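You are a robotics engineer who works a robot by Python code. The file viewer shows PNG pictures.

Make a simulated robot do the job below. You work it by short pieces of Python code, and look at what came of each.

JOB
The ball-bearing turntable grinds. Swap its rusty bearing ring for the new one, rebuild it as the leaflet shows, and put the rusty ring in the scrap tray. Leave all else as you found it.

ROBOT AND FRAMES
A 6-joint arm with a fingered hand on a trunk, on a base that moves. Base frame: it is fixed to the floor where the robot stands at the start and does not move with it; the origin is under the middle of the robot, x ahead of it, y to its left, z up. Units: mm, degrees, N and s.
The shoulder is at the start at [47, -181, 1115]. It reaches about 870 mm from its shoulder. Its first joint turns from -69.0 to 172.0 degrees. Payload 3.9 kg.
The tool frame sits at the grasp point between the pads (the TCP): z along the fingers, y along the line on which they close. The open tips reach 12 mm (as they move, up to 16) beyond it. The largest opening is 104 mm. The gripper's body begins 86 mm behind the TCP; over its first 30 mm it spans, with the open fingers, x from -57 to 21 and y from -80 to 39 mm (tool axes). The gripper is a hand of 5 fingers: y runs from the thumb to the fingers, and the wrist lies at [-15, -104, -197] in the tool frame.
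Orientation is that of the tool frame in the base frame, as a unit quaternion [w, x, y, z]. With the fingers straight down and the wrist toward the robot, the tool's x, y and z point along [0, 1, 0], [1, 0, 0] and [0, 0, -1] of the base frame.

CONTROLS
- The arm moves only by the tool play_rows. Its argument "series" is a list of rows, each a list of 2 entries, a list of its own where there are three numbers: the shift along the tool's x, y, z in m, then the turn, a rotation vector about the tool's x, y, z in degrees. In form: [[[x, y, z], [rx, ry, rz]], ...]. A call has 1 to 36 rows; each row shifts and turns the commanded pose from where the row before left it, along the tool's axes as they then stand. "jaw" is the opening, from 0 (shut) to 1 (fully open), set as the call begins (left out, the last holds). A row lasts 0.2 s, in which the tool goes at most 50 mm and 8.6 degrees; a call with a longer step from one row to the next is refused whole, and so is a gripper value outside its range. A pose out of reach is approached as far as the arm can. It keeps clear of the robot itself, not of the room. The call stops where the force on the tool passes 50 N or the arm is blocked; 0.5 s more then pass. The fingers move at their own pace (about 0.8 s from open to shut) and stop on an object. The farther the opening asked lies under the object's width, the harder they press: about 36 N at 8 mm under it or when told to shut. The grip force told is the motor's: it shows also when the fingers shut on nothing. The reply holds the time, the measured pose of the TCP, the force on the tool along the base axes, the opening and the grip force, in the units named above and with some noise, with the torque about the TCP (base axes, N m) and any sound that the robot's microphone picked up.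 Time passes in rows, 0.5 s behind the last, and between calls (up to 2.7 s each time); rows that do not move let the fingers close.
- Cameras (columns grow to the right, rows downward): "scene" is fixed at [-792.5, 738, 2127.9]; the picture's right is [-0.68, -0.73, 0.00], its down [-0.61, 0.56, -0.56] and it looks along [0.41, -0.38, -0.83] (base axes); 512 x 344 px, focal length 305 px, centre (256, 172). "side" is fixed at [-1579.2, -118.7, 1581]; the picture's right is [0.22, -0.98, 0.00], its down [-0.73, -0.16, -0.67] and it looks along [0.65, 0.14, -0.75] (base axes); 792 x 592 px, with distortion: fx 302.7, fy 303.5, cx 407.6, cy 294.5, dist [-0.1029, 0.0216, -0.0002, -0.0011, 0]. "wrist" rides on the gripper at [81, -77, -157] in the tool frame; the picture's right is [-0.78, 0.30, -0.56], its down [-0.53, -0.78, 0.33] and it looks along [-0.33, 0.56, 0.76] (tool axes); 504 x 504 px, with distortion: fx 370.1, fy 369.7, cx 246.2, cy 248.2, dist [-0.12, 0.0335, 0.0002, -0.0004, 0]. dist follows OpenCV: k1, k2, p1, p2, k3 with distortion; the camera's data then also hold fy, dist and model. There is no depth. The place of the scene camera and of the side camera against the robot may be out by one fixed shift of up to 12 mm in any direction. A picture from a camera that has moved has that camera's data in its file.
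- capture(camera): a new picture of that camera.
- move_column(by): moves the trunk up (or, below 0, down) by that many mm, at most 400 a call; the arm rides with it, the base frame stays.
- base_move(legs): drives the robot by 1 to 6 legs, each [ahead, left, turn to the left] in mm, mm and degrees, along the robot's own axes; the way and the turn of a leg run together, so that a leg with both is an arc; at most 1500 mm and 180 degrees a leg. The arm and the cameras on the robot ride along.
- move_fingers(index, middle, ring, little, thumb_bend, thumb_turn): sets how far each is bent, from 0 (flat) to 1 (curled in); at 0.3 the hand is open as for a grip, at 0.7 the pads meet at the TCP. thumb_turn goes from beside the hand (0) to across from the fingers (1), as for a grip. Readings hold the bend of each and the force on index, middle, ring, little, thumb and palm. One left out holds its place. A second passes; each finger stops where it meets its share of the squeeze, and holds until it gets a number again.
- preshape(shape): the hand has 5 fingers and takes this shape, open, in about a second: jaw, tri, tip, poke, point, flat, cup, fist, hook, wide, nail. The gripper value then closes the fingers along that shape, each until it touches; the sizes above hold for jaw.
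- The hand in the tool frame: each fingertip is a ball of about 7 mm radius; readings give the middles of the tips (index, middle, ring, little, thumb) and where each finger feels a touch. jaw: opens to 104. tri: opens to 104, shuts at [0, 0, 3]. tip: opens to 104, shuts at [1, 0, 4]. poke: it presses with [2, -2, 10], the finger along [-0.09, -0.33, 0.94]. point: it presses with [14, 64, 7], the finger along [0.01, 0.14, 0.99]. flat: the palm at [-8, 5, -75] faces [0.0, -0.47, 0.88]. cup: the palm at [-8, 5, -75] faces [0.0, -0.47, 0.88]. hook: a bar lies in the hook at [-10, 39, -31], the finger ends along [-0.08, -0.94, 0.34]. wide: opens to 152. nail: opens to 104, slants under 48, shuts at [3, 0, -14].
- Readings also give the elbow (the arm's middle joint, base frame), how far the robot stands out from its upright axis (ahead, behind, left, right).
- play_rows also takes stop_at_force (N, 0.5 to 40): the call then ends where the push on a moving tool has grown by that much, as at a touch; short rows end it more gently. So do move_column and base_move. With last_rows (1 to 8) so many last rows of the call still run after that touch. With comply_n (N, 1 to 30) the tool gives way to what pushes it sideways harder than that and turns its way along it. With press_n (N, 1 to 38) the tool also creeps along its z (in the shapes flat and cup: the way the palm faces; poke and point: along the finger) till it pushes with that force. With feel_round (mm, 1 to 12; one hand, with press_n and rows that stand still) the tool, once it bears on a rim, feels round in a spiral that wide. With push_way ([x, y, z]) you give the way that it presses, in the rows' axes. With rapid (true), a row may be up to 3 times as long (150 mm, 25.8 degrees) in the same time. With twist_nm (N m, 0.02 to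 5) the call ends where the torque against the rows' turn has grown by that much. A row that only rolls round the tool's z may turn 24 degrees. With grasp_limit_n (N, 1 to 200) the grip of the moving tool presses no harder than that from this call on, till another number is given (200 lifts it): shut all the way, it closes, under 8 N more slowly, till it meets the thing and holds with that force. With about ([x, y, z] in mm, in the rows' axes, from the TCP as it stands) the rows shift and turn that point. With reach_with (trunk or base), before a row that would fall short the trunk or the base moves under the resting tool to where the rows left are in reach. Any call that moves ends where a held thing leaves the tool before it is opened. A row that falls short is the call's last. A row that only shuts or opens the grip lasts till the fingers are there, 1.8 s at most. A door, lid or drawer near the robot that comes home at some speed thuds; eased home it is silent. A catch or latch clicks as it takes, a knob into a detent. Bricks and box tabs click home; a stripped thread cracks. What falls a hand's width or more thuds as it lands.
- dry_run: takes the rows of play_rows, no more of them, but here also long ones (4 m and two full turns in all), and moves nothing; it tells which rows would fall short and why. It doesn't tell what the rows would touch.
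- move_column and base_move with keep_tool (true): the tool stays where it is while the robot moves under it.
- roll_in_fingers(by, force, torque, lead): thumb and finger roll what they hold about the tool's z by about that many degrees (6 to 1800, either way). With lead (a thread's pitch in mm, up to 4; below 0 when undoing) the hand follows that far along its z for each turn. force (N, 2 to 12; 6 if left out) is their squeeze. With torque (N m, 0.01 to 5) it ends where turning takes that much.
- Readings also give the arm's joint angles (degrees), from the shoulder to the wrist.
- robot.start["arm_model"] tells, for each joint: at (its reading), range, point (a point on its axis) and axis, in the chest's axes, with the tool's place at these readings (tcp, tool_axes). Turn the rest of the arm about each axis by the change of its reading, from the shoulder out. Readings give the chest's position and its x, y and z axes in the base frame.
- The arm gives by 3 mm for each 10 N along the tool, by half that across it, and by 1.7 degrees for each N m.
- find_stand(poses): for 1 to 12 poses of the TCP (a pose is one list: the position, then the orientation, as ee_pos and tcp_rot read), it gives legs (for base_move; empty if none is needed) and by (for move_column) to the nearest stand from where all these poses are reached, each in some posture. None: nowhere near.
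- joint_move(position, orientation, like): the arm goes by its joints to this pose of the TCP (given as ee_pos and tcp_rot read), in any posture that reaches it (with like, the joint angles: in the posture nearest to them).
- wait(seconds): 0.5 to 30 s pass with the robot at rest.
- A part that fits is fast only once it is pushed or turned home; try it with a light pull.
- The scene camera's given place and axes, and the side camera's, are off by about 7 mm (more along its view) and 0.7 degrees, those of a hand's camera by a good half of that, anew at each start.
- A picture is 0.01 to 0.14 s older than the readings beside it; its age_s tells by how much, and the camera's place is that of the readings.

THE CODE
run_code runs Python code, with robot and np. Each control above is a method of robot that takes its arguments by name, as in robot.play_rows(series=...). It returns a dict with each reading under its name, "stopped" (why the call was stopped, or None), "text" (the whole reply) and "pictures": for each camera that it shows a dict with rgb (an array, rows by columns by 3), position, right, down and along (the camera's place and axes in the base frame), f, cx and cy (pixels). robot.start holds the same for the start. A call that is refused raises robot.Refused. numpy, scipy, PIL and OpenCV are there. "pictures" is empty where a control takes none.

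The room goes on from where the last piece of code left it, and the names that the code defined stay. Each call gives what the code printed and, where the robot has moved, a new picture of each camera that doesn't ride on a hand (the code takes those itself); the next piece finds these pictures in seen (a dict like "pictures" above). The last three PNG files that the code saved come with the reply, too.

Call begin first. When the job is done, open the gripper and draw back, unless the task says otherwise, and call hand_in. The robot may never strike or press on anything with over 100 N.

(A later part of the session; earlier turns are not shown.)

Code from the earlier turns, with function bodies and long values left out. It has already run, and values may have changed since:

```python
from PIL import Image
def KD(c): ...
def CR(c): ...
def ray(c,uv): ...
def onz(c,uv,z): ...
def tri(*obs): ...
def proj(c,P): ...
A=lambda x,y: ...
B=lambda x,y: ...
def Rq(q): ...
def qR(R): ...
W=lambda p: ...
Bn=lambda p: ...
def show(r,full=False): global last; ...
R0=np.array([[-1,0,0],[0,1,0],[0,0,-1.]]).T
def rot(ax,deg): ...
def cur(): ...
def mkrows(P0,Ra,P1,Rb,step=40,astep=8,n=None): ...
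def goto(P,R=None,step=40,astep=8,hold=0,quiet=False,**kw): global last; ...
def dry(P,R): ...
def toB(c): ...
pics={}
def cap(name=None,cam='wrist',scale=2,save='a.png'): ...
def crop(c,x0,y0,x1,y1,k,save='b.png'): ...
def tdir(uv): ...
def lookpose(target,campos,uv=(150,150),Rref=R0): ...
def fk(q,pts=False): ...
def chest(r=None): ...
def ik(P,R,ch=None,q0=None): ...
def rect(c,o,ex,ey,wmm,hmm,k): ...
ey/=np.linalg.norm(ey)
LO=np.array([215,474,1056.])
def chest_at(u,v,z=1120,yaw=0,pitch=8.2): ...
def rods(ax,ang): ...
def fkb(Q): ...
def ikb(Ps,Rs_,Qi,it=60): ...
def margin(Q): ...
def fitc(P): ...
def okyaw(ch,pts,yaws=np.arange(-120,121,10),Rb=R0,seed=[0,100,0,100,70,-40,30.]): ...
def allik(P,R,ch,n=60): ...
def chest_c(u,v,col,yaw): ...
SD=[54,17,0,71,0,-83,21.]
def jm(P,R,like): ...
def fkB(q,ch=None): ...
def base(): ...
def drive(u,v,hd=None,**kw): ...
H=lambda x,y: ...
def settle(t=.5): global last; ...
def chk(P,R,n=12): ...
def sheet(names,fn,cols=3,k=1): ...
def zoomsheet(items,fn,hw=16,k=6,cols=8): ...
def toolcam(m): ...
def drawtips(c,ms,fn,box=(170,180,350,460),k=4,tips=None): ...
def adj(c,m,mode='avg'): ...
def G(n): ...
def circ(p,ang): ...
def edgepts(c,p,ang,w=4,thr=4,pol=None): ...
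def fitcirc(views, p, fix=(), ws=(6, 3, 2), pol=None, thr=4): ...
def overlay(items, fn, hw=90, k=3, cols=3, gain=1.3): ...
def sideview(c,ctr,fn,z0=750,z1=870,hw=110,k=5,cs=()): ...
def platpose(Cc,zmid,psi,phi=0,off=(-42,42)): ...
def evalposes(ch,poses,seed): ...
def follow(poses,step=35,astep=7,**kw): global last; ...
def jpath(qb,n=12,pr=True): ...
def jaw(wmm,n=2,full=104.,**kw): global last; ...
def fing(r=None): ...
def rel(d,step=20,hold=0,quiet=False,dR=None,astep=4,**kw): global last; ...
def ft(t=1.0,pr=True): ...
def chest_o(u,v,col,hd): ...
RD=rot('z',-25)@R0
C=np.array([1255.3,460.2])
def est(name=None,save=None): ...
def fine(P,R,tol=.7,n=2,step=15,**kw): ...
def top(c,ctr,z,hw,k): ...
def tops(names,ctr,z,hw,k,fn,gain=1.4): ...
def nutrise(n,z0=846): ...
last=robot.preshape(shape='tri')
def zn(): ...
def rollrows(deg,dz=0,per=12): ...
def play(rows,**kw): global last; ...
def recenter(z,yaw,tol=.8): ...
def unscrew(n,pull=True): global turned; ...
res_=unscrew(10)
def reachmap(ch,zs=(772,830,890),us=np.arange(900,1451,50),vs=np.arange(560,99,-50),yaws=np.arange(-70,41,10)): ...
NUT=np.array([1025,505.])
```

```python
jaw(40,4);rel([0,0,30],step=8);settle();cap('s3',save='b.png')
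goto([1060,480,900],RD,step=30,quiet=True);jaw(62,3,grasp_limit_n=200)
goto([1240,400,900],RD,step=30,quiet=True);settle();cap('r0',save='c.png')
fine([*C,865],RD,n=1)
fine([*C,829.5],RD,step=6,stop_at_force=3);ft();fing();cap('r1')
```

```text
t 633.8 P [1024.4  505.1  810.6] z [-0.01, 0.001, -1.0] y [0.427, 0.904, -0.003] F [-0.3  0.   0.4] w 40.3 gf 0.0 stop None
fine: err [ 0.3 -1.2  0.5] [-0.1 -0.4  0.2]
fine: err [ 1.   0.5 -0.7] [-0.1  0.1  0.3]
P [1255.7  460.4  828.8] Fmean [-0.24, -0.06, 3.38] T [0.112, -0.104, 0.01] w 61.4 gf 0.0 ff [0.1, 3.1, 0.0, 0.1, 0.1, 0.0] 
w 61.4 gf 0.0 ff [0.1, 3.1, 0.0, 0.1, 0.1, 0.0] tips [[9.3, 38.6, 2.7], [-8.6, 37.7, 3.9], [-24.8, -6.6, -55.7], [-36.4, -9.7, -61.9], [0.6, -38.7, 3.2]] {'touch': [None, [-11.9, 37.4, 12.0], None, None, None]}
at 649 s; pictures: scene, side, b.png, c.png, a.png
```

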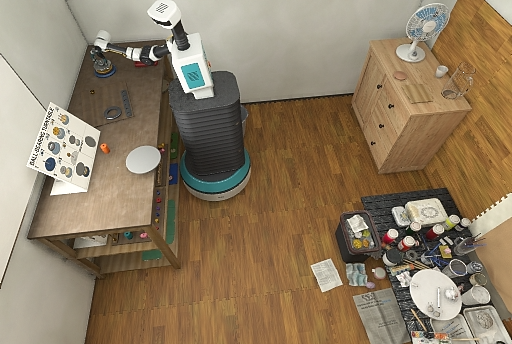

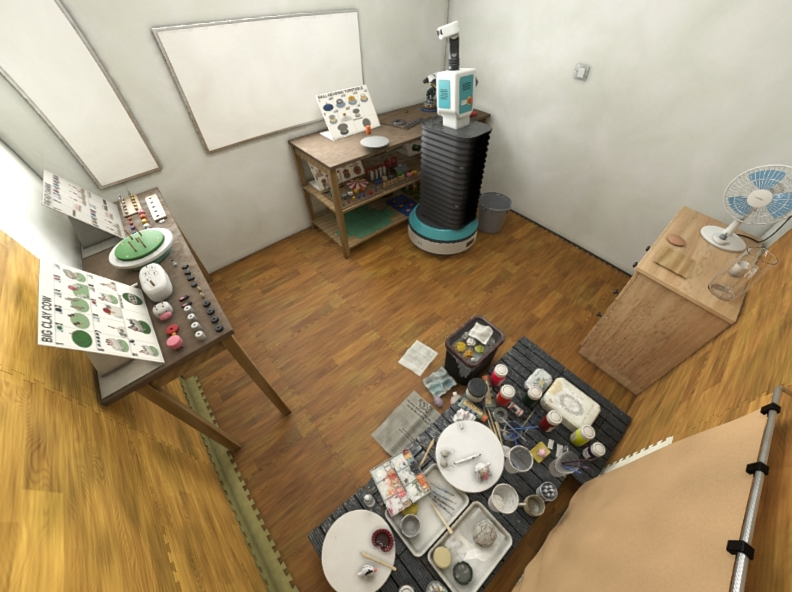

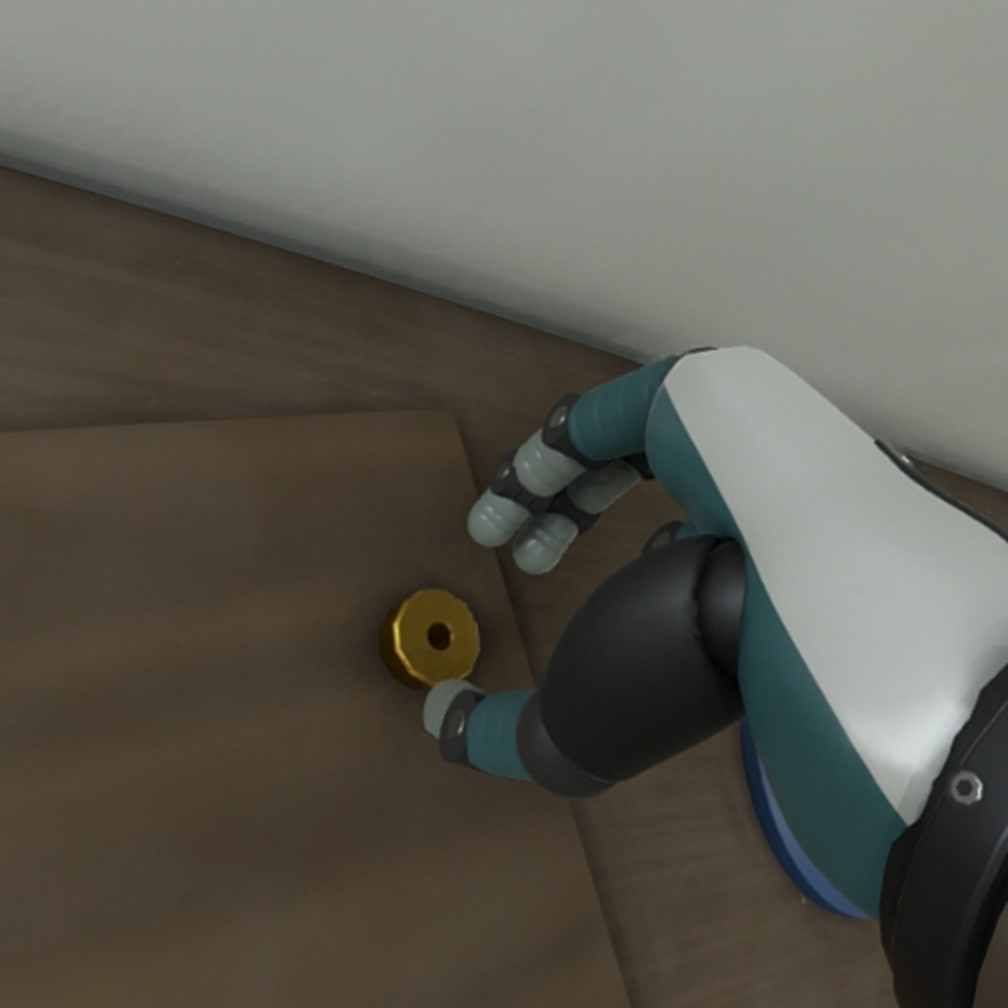

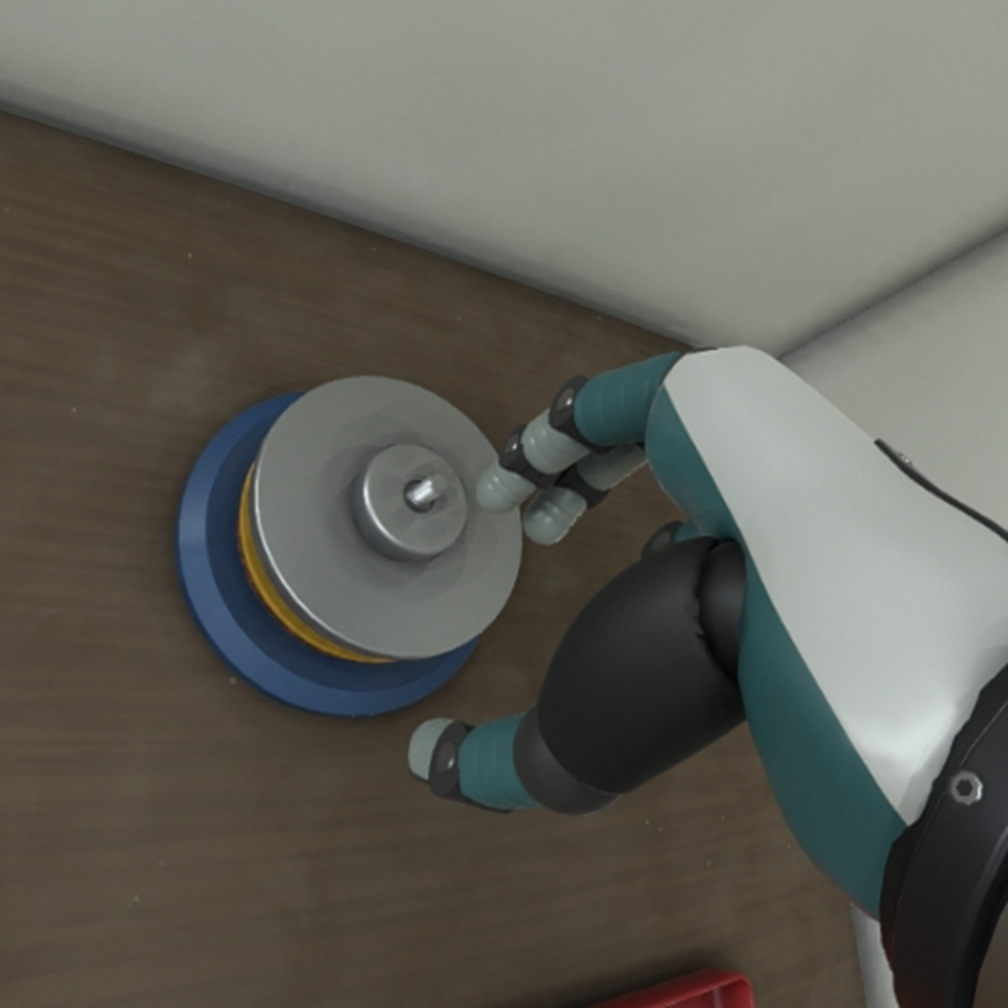

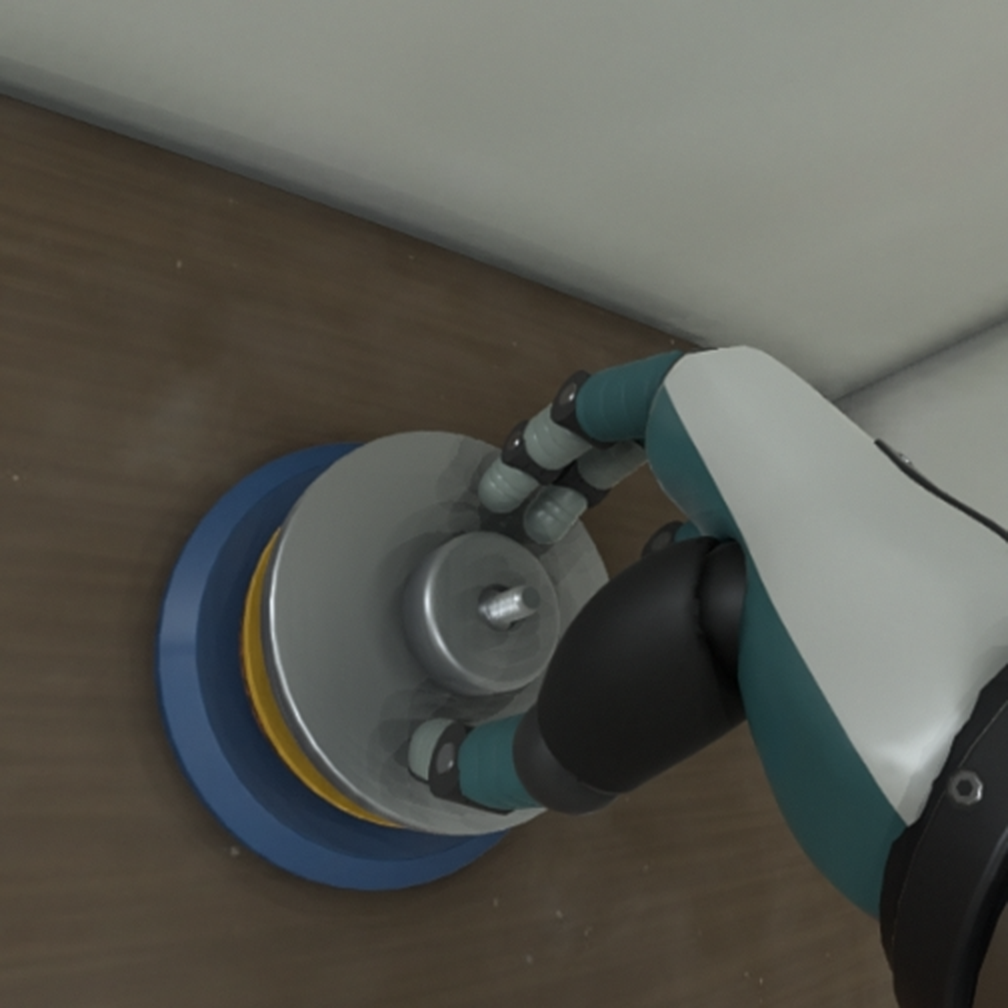

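```python
rel([0,0,2.5],quiet=True);ft(.5)
jaw(0,6,grasp_limit_n=16);ft();fing();cap('r2',save='b.png')
for i in range(3):
    rel([0,0,2],step=1,quiet=True,stop_at_force=10);F=ft(.5)
    if F[2]<-10 or last['stopped']: break
cap('r3')
```

```text
P [1255.8  461.3  831.2] Fmean [0.13, -0.16, 0.61] T [-0.002, -0.014, -0.01] w 61.4 gf 0.0 ff [0.1, 0.2, 0.1, 0.0, 0.0, 0.1] 
P [1257.1  460.1  831.3] Fmean [0.08, 0.23, 0.64] T [0.024, 0.018, 0.0] w 35.5 gf 10.9 ff [5.4, 5.6, 0.0, 0.0, 10.9, 0.0] 
w 35.5 gf 10.9 ff [5.4, 5.6, 0.0, 0.0, 10.9, 0.0] tips [[9.0, 24.5, 3.8], [-8.5, 24.6, 3.6], [-25.1, -4.8, -65.7], [-37.4, -4.8, -71.0], [0.1, -26.6, 2.5]] {'touch': [[7.1, 20.2, 4.1], [-6.1, 19.2, 3.6], None, None, [0.1, -22.0, 2.7]]}
P [1257.6  460.3  831.8] Fmean [0.34, -0.05, -3.09] T [0.015, -0.038, -0.02] w 35.1 gf 15.7 ff [7.1, 6.7, 0.0, 0.1, 14.8, 0.0] 
P [1256.7  459.3  834.4] Fmean [0.22, 0.05, -3.56] T [-0.008, -0.006, 0.0] w 35.1 gf 16.1 ff [6.9, 7.1, 0.0, 0.0, 14.8, 0.0] 
P [1255.6  461.   835.1] Fmean [-0.0, -0.05, -3.37] T [-0.007, -0.042, -0.01] w 35.1 gf 16.3 ff [6.9, 6.8, 0.1, 0.1, 14.9, 0.0]
at 658 s; pictures: scene, side, b.png, a.png
```

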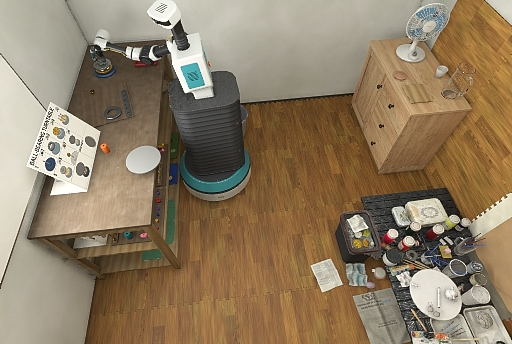

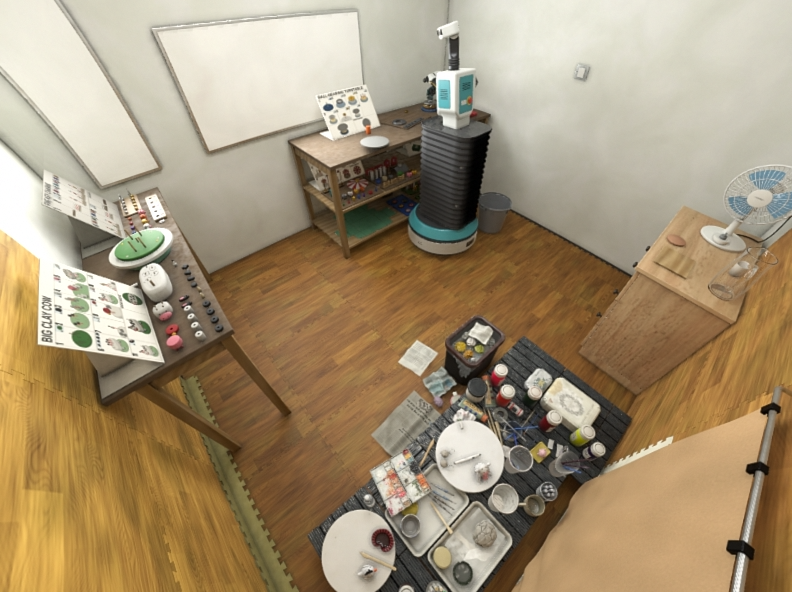

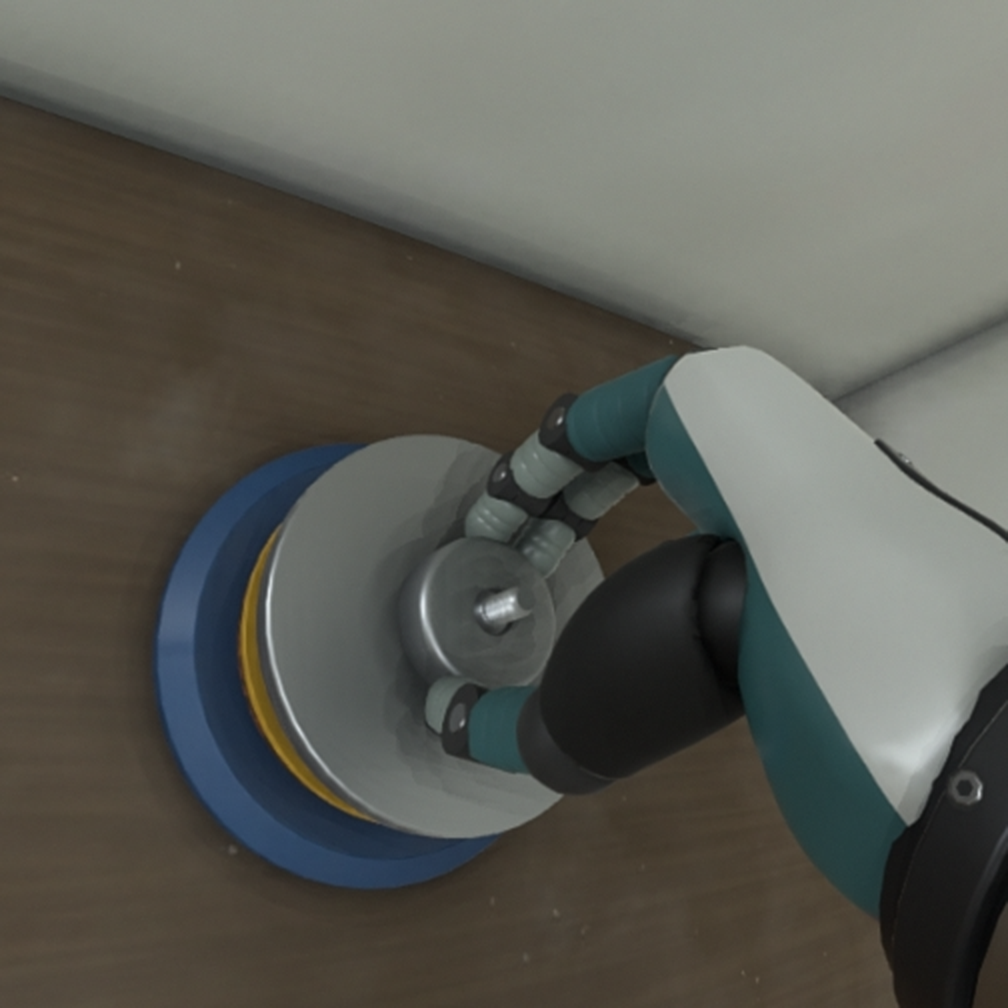

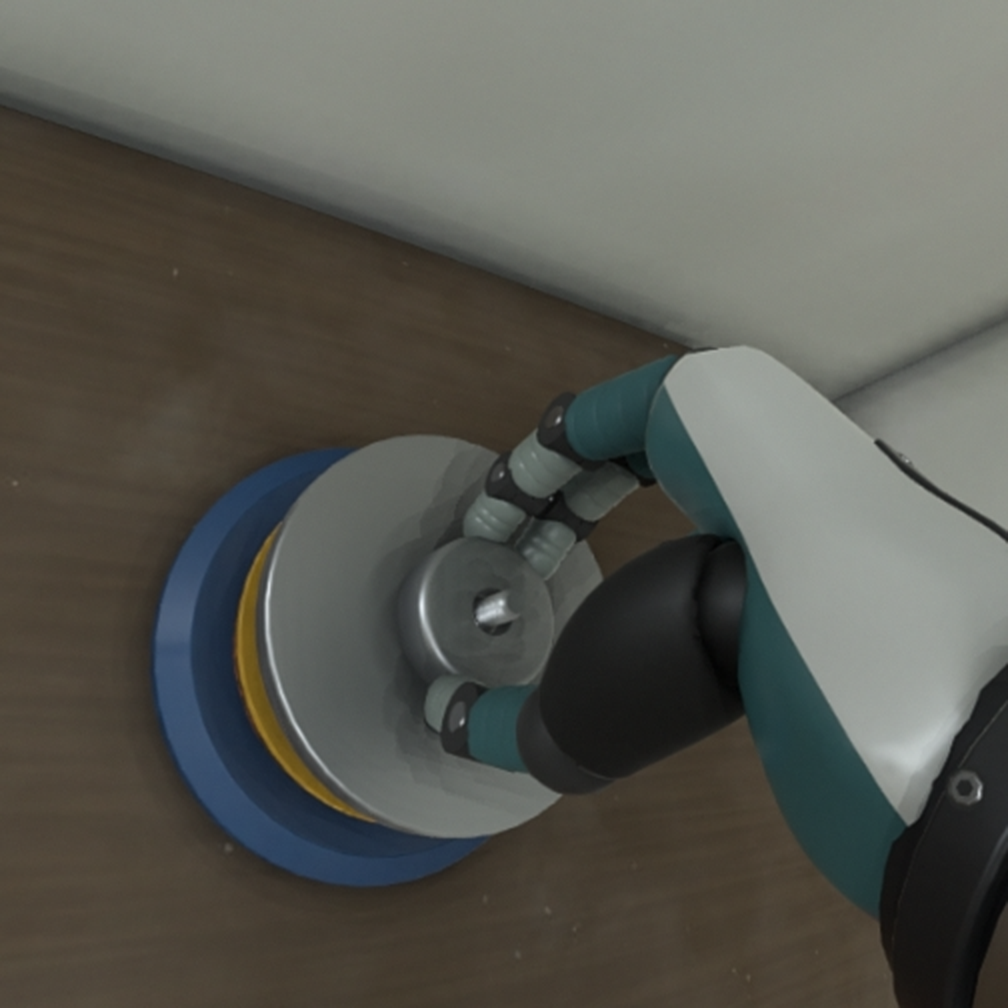

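```python
rel([0,0,50],step=3,stop_at_force=4);ft();cap('r4',save='b.png')
RACE=np.array([1375,345.]);RR=rot('z',-40)@R0
print(chk([*RACE,885],RR),chk([*RACE,785],RR))
if not last['stopped'] and cur()[0][2]>878:
    goto([*RACE,885],RR,step=12,astep=3);settle();cap('r5')
```

```text
t 661.9 P [1255.3  459.1  887.6] z [-0.005, -0.007, -1.0] y [0.416, 0.909, -0.008] F [ 0.1 -0.4 -3.4] w 35.3 gf 15.6 stop None
P [1255.5  459.1  887.7] Fmean [-0.1, 0.02, -3.55] T [-0.006, 0.008, 0.01] w 35.8 gf 16.0 ff [8.1, 7.8, 0.0, 0.1, 14.7, 0.1] 
(array([ 38.9,  51.4,   0. ,  74.4,  26.6, -79.5,  30.2]), array([ 0. , 34.4, 55.4]), array([1201.3,  -13.5,  972.4])) (array([ 32.9,  46.2,   0. ,  66.8,  22.9, -66.4,  30.8]), array([ 0. , 38.1, 64.1]), array([1182.1,  -22.7,  938.7]))
t 666.1 P [1374.6  345.1  883.8] z [0.002, -0.002, -1.0] y [0.649, 0.761, -0.0] F [-0.  -0.3 -4.6] w 35.4 gf 15.8 stop None
at 667 s; pictures: scene, side, b.png, a.png
```

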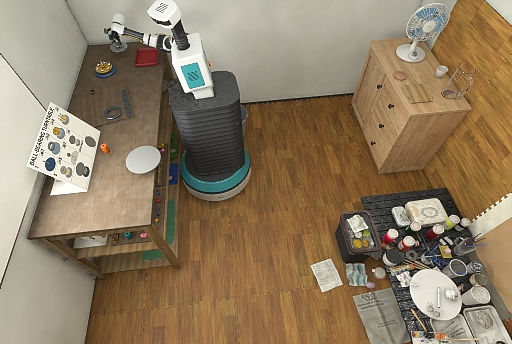

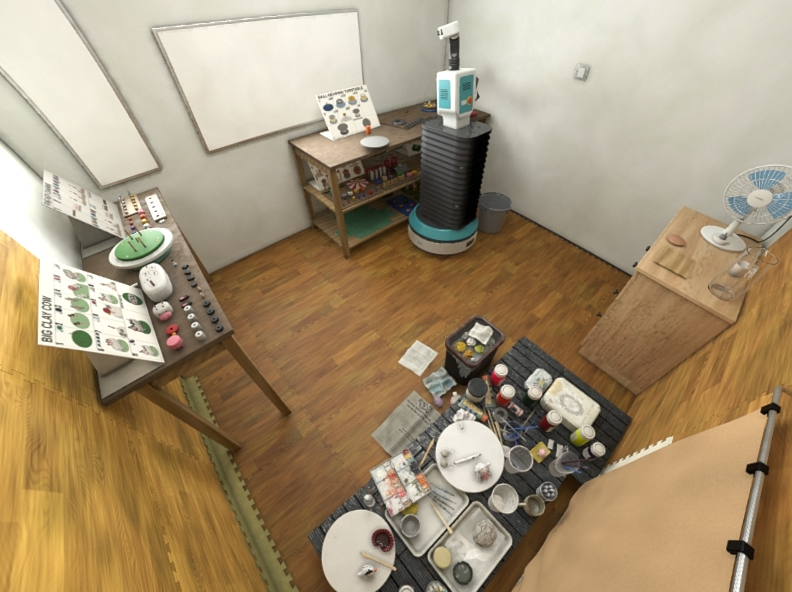

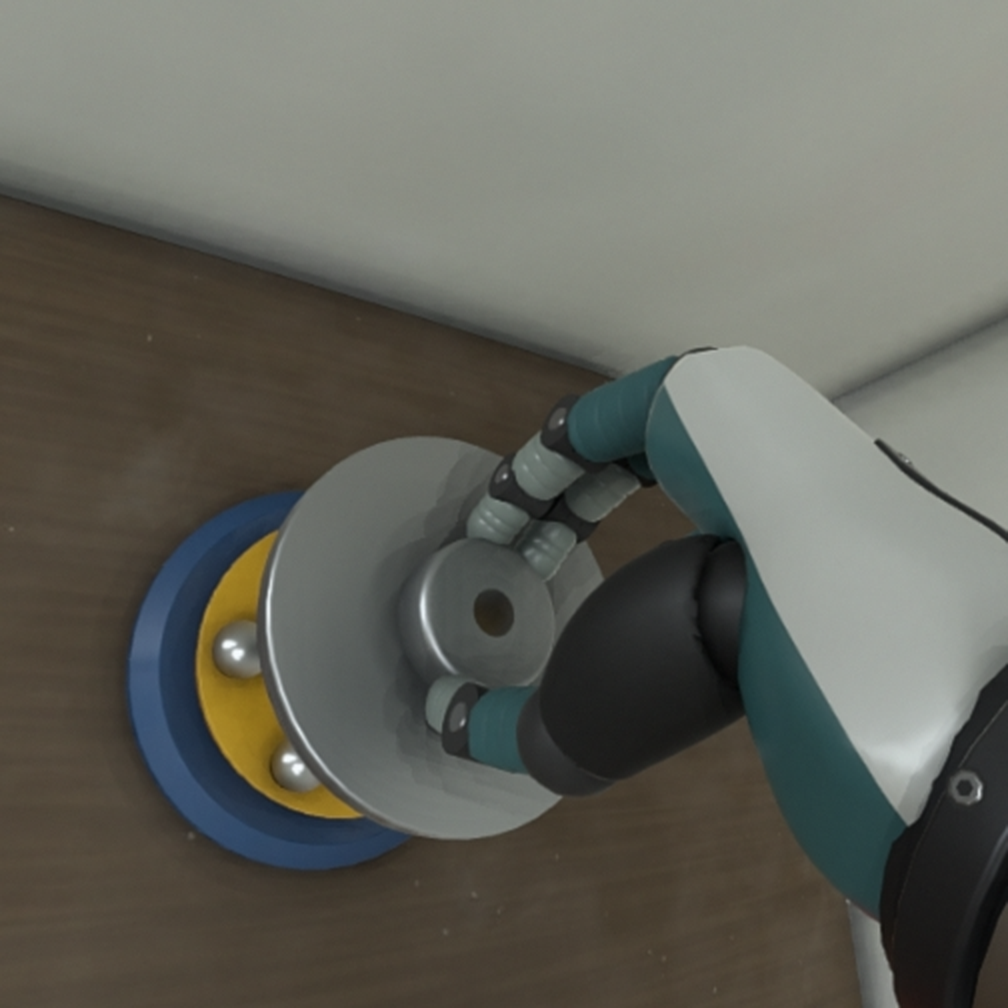

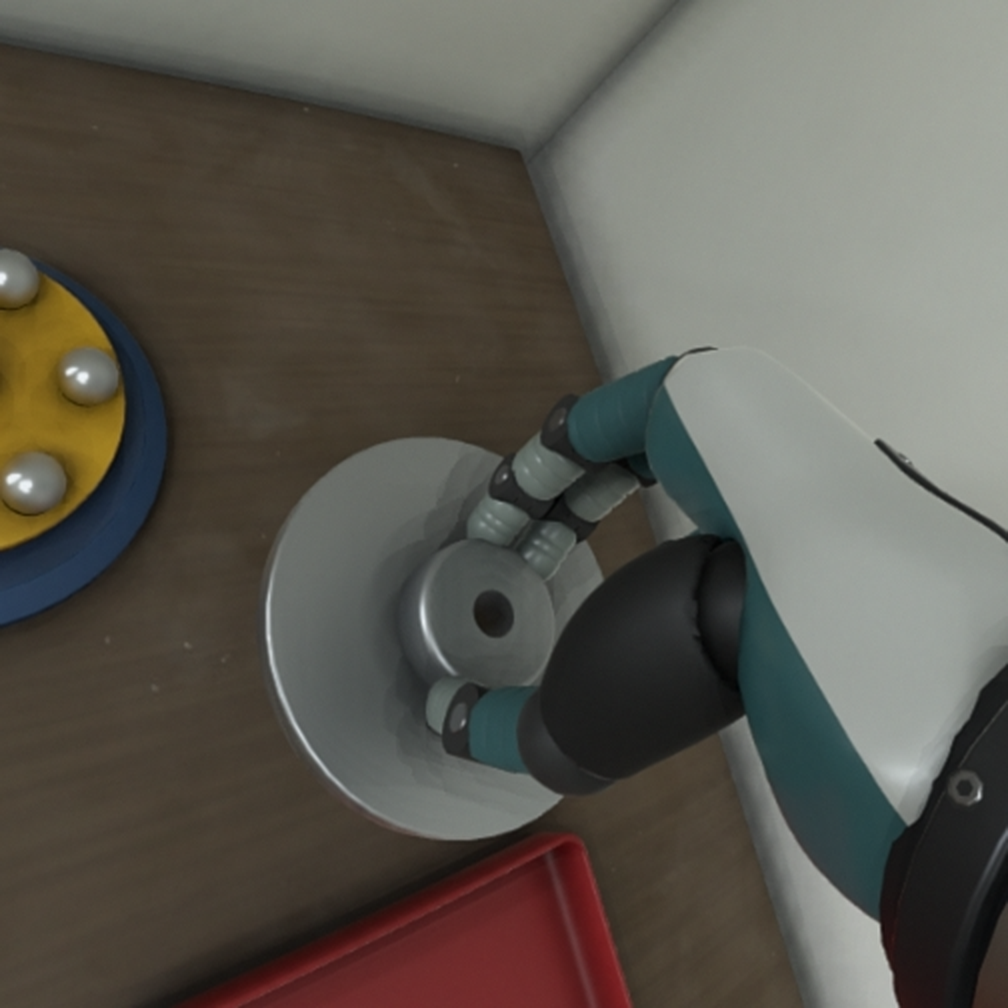

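```python
goto([*RACE,797],RR,step=10,stop_at_force=3)
if not last['stopped']: rel([0,0,-20],step=1,stop_at_force=3)
ft();RACEP=est('r6')[:2];print(RACEP[0])
jaw(58,5);ft(.5);rel([0,0,35],step=8,stop_at_force=3);settle();cap('r7',save=None)
goto([1350,350,890],RR,step=25,quiet=True)
for nm,P,R in [('d1',[1260,400,880],rot('z',-25)@R0),('d2',[1270,400,870],rot('z',-60)@R0),('d3',[1300,430,875],rot('z',0)@R0)]:
    q,w_,el=chk(P,R);print(nm,q,w_)
    if w_[0]<1:
        goto(P,R,step=30,astep=6,quiet=True);settle(.8);cap(nm,save=None)
sheet([n for n in('r7','d1','d2','d3') if n in pics],'a.png',cols=2,k=1.4)
```

```text
t 671.1 P [1376.2  345.7  797.3] z [0.0, 0.006, -1.0] y [0.643, 0.766, 0.005] F [ 0.5  0.7 -3.3] w 35.4 gf 15.8 stop None
t 675.0 P [1373.4  345.6  783.8] z [0.0, 0.004, -1.0] y [0.643, 0.766, 0.003] F [ 0.3  1.1 -1.2] w 35.4 gf 16.7 stop stopped in row 17: the force on the tool changed by as much as was asked; the commanded pose now lies on the row's line, as far along as the tool got
P [1373.4  345.6  783.8] Fmean [0.47, 0.56, -1.35] T [-0.027, 0.054, -0.01] w 35.4 gf 15.7 ff [8.4, 7.7, 0.0, 0.0, 15.2, 0.0] 
[1374.   345.3  783.2]
P [1373.3  346.   783.5] Fmean [0.22, 0.28, -0.37] T [0.002, 0.014, -0.04] w 58.6 gf 0.0 ff [0.1, 0.1, 0.0, 0.1, 0.1, 0.0] 
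t 680.3 P [1376.   345.7  819.8] z [0.0, 0.006, -1.0] y [0.643, 0.766, 0.005] F [-0.4  0.3 -0.2] w 58.6 gf 0.0 stop None
d1 [ 45.1  37.1   0.   78.1  19.5 -83.5  19.3] [ 0.  31.5 60.8]
d2 [ 51.1  28.2   0.   67.4  -7.3 -89.5  47.6] [ 0.  25.5 76.4]
d3 [ 60.2  39.7   0.   52.2  36.2 -75.4 -19. ] [ 0.  27.1 47. ]
at 690 s; pictures: scene, side, a.png
```

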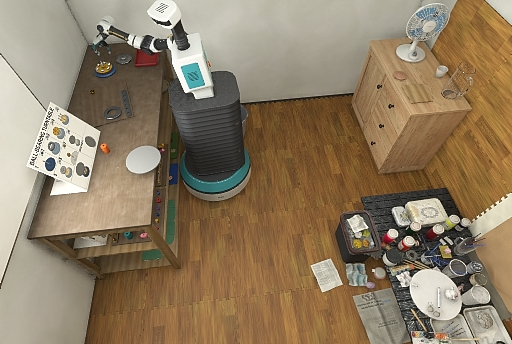

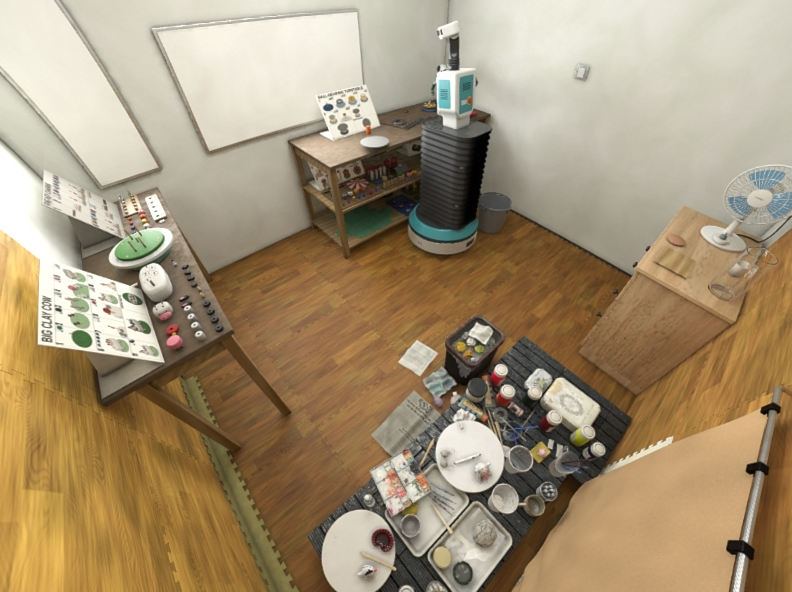

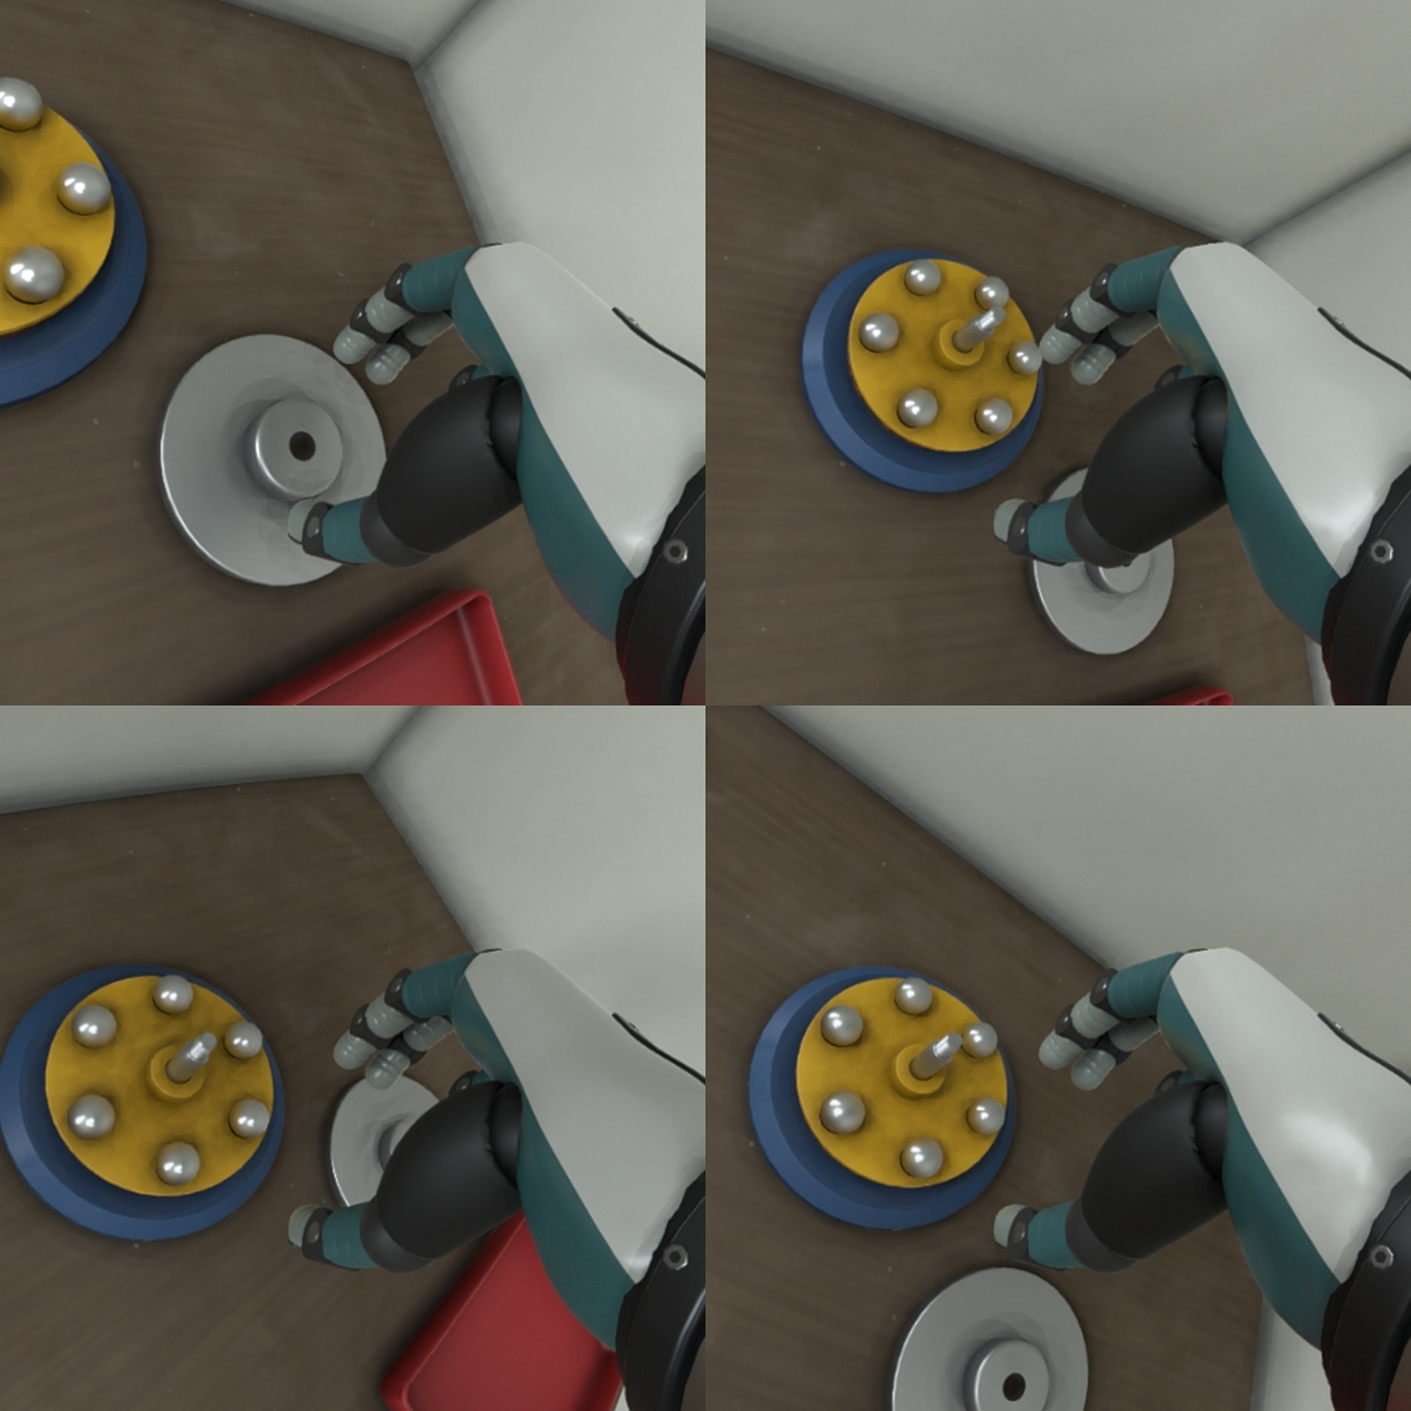

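```python
def fitball(c,p,r=10):
    # silhouette fit of a sphere; returns centre pixel and radius in mm at the given range
    p=np.array(p,float)
    for w in(5,3,2):
        d=p-c['position'];L=np.linalg.norm(d);d/=L;e1=np.cross(d,[0,0,1]);e1/=np.linalg.norm(e1);e2=np.cross(d,e1)
        Rm=np.array([e1,e2,d]);cc=dict(c);cc['position']=Rm@(c['position']-p)
        for k in('right','down','along'): cc[k]=Rm@c[k]
        q,e,n=fitcirc([(cc,np.arange(0,360,8.))],[0,0,0,r],fix=(2,),ws=(w,),pol=(.5,.2,-1),thr=6)
        p=p+q[0]*e1+q[1]*e2;r=q[3]
    return proj(c,p)[0],r,e
b1=[(922,277),(879,331),(917,408),(993,415),(1024,357),(992,292)]
BALL=[]
for x,y in b1:
    p0=onz(G('d1'),((x-705.6)/1.4,y/1.4),797);ob=[];rs=[]
    for n in('d1','d2','d3'):
        uv,r,e=fitball(G(n),p0);ob.append((G(n),uv));rs.append(round(r,1))
    x_,er=tri(*ob);BALL.append(x_);print(x_,er,rs,np.hypot(*(x_[:2]-C)).round(1),np.degrees(np.arctan2(*(x_[:2]-C)[::-1])).round(1))
BALL=np.array(BALL);print(fitc(BALL),BALL[:,2].mean())
sideview(G('d1'),C,'a.png',z0=740,z1=860,hw=70,k=8,cs=[[*C,791,55.5],[*C,803,12],[*C,847,3],[*C,833,5]])
crop(pics['r7'],0,40,110,250,6,'b.png')
Image.fromarray(rect(pics['leaf4'],LO+[262,0,0]+ey*40,[1,0,0],ey,80,66,12)).save('c.png')
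```

```text
[1234.8  496.5  800.2] [0.8, 0.6, 0.4] [np.float64(9.5), np.float64(9.6), np.float64(9.4)] 41.7 119.5
[1213.3  460.4  800.5] [1.0, 0.6, 0.7] [np.float64(9.7), np.float64(9.6), np.float64(9.6)] 42.0 179.8
[1234.6  423.8  801. ] [1.0, 0.6, 0.8] [np.float64(9.7), np.float64(9.6), np.float64(9.6)] 41.9 -119.6
[1276.9  423.6  800.5] [0.8, 0.4, 0.6] [np.float64(9.6), np.float64(9.6), np.float64(9.6)] 42.5 -59.5
[1297.4  459.2  801.3] [0.9, 0.6, 0.4] [np.float64(9.6), np.float64(9.6), np.float64(9.5)] 42.1 -1.3
[1277.5  496.5  800.5] [1.6, 1.9, 0.3] [np.float64(9.6), np.float64(10.1), np.float64(9.5)] 42.6 58.6
(array([1255.6,  460.2]), 42.1, 0.26) 800.6629338409376
at 690 s; pictures: a.png, b.png, c.png
```

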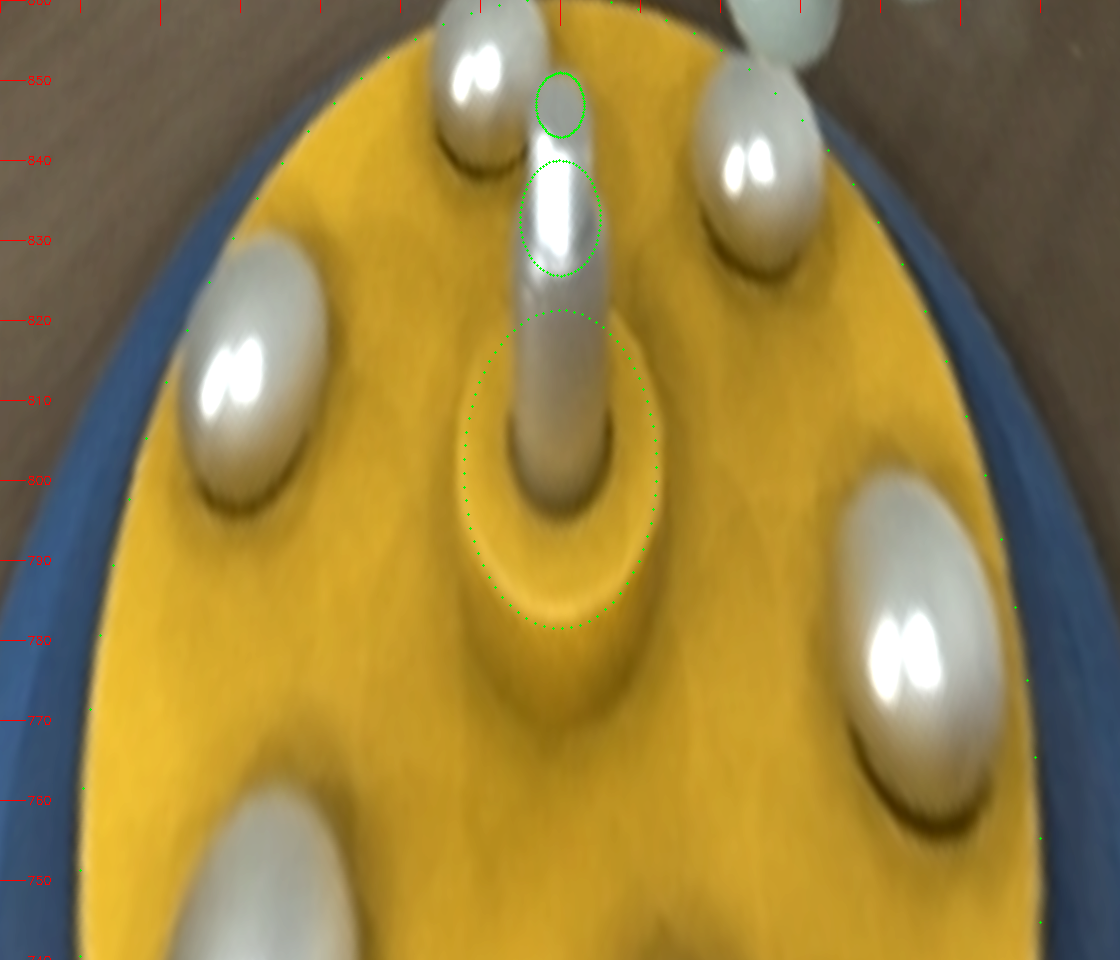

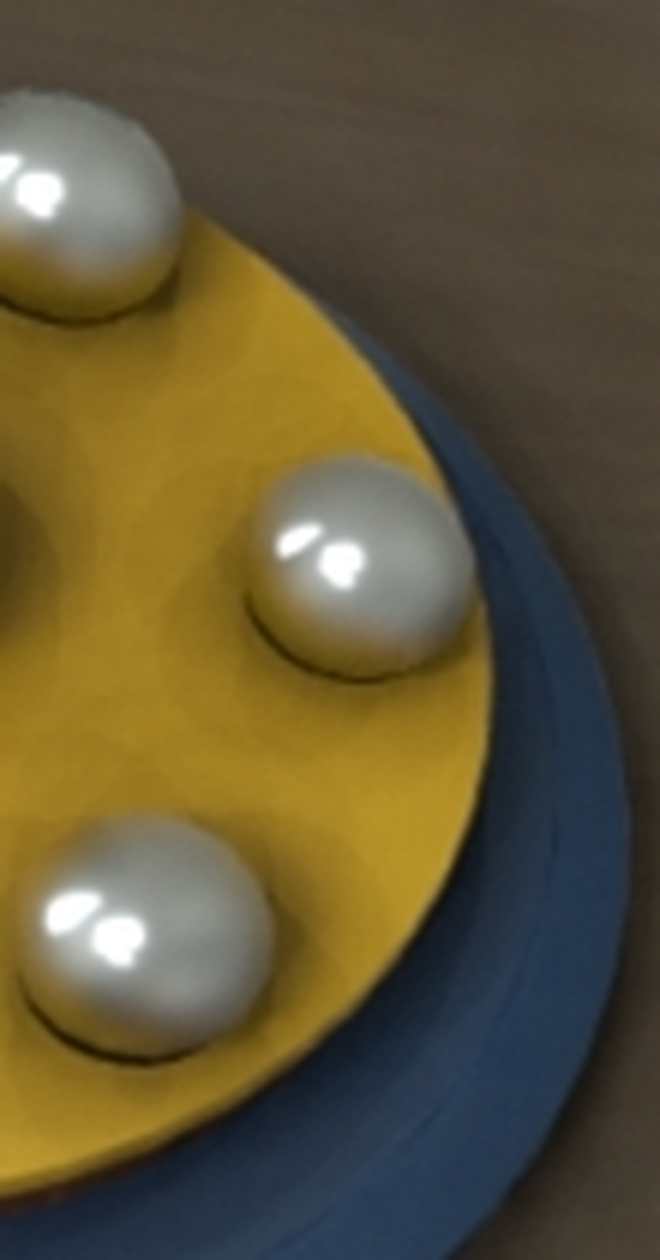

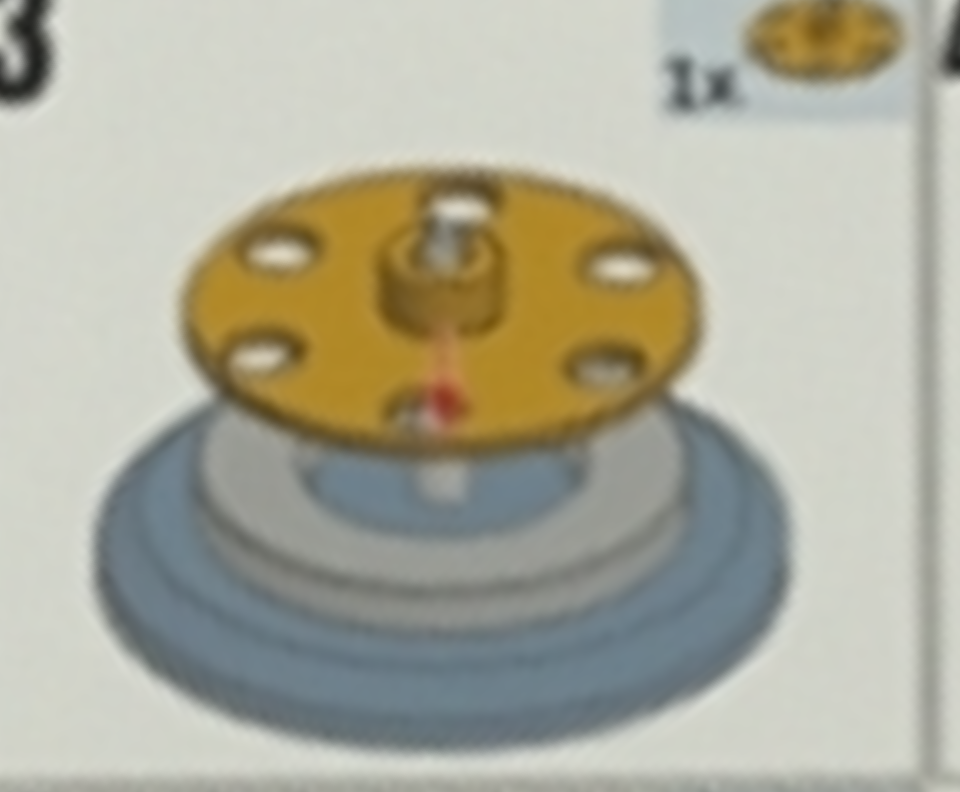

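```python
C=np.array([1255.5,460.2]);RC=rot('z',-60)@R0
goto([1280,420,885],rot('z',-30)@R0,step=25,quiet=True)
jaw(31,4);print(chk([*C,875],RC),chk([*C,804],RC))
fine([*C,875],RC,n=1)
fine([*C,820],RC,step=6,stop_at_force=2,n=2);fing();cap('e0',save='b.png')
if not last['stopped']:
    rel([0,0,-17],step=1,stop_at_force=1.5)
ft();fing();print(est('e1','a.png')[0])
```

```text
(array([ 66.2,  22. ,   0. ,  43. , -16. , -78.7,  48.1]), array([ 0. , 33.9, 54.3]), array([1055. ,  118. , 1001.2])) (array([ 63. ,  21.1,   0. ,  35.4, -17. , -68.9,  52.7]), array([ 0. , 33.4, 44.3]), array([1050.6,  111.5,  984.8]))
fine: err [ 1.1  1.7 -0.7] [-0.2  0.  -0.1]
fine: err [-0.5 -0.5  0.1] [ 0.   0.  -0.1]
w 30.6 gf 0.0 ff [0.1, 0.0, 0.1, 0.0, 0.0, 0.1] tips [[8.4, 22.1, 5.0], [-8.8, 22.0, 4.8], [-24.8, -7.6, -55.5], [-36.1, -8.2, -62.1], [0.1, -23.5, 3.6]] {}
t 706.4 P [1256.1  459.6  804.7] z [-0.002, 0.0, -1.0] y [0.867, 0.498, -0.001] F [ 0.1 -0.1  0.6] w 30.7 gf 0.0 stop None
P [1255.8  459.3  804.8] Fmean [-0.1, 0.21, 0.91] T [-0.01, -0.02, 0.03] w 31.4 gf 0.1 ff [0.0, 1.3, 0.0, 0.0, 0.0, 0.1] 
w 31.4 gf 0.1 ff [0.0, 1.3, 0.0, 0.0, 0.0, 0.1] tips [[8.6, 22.6, 3.5], [-8.0, 23.5, 3.8], [-24.8, -7.6, -55.5], [-36.1, -8.2, -62.1], [0.1, -23.5, 3.6]] {'touch': [None, [-11.7, 21.3, 11.9], None, None, None]}
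[1255.7  459.4  804.2]
at 707 s; pictures: scene, side, b.png, a.png
```

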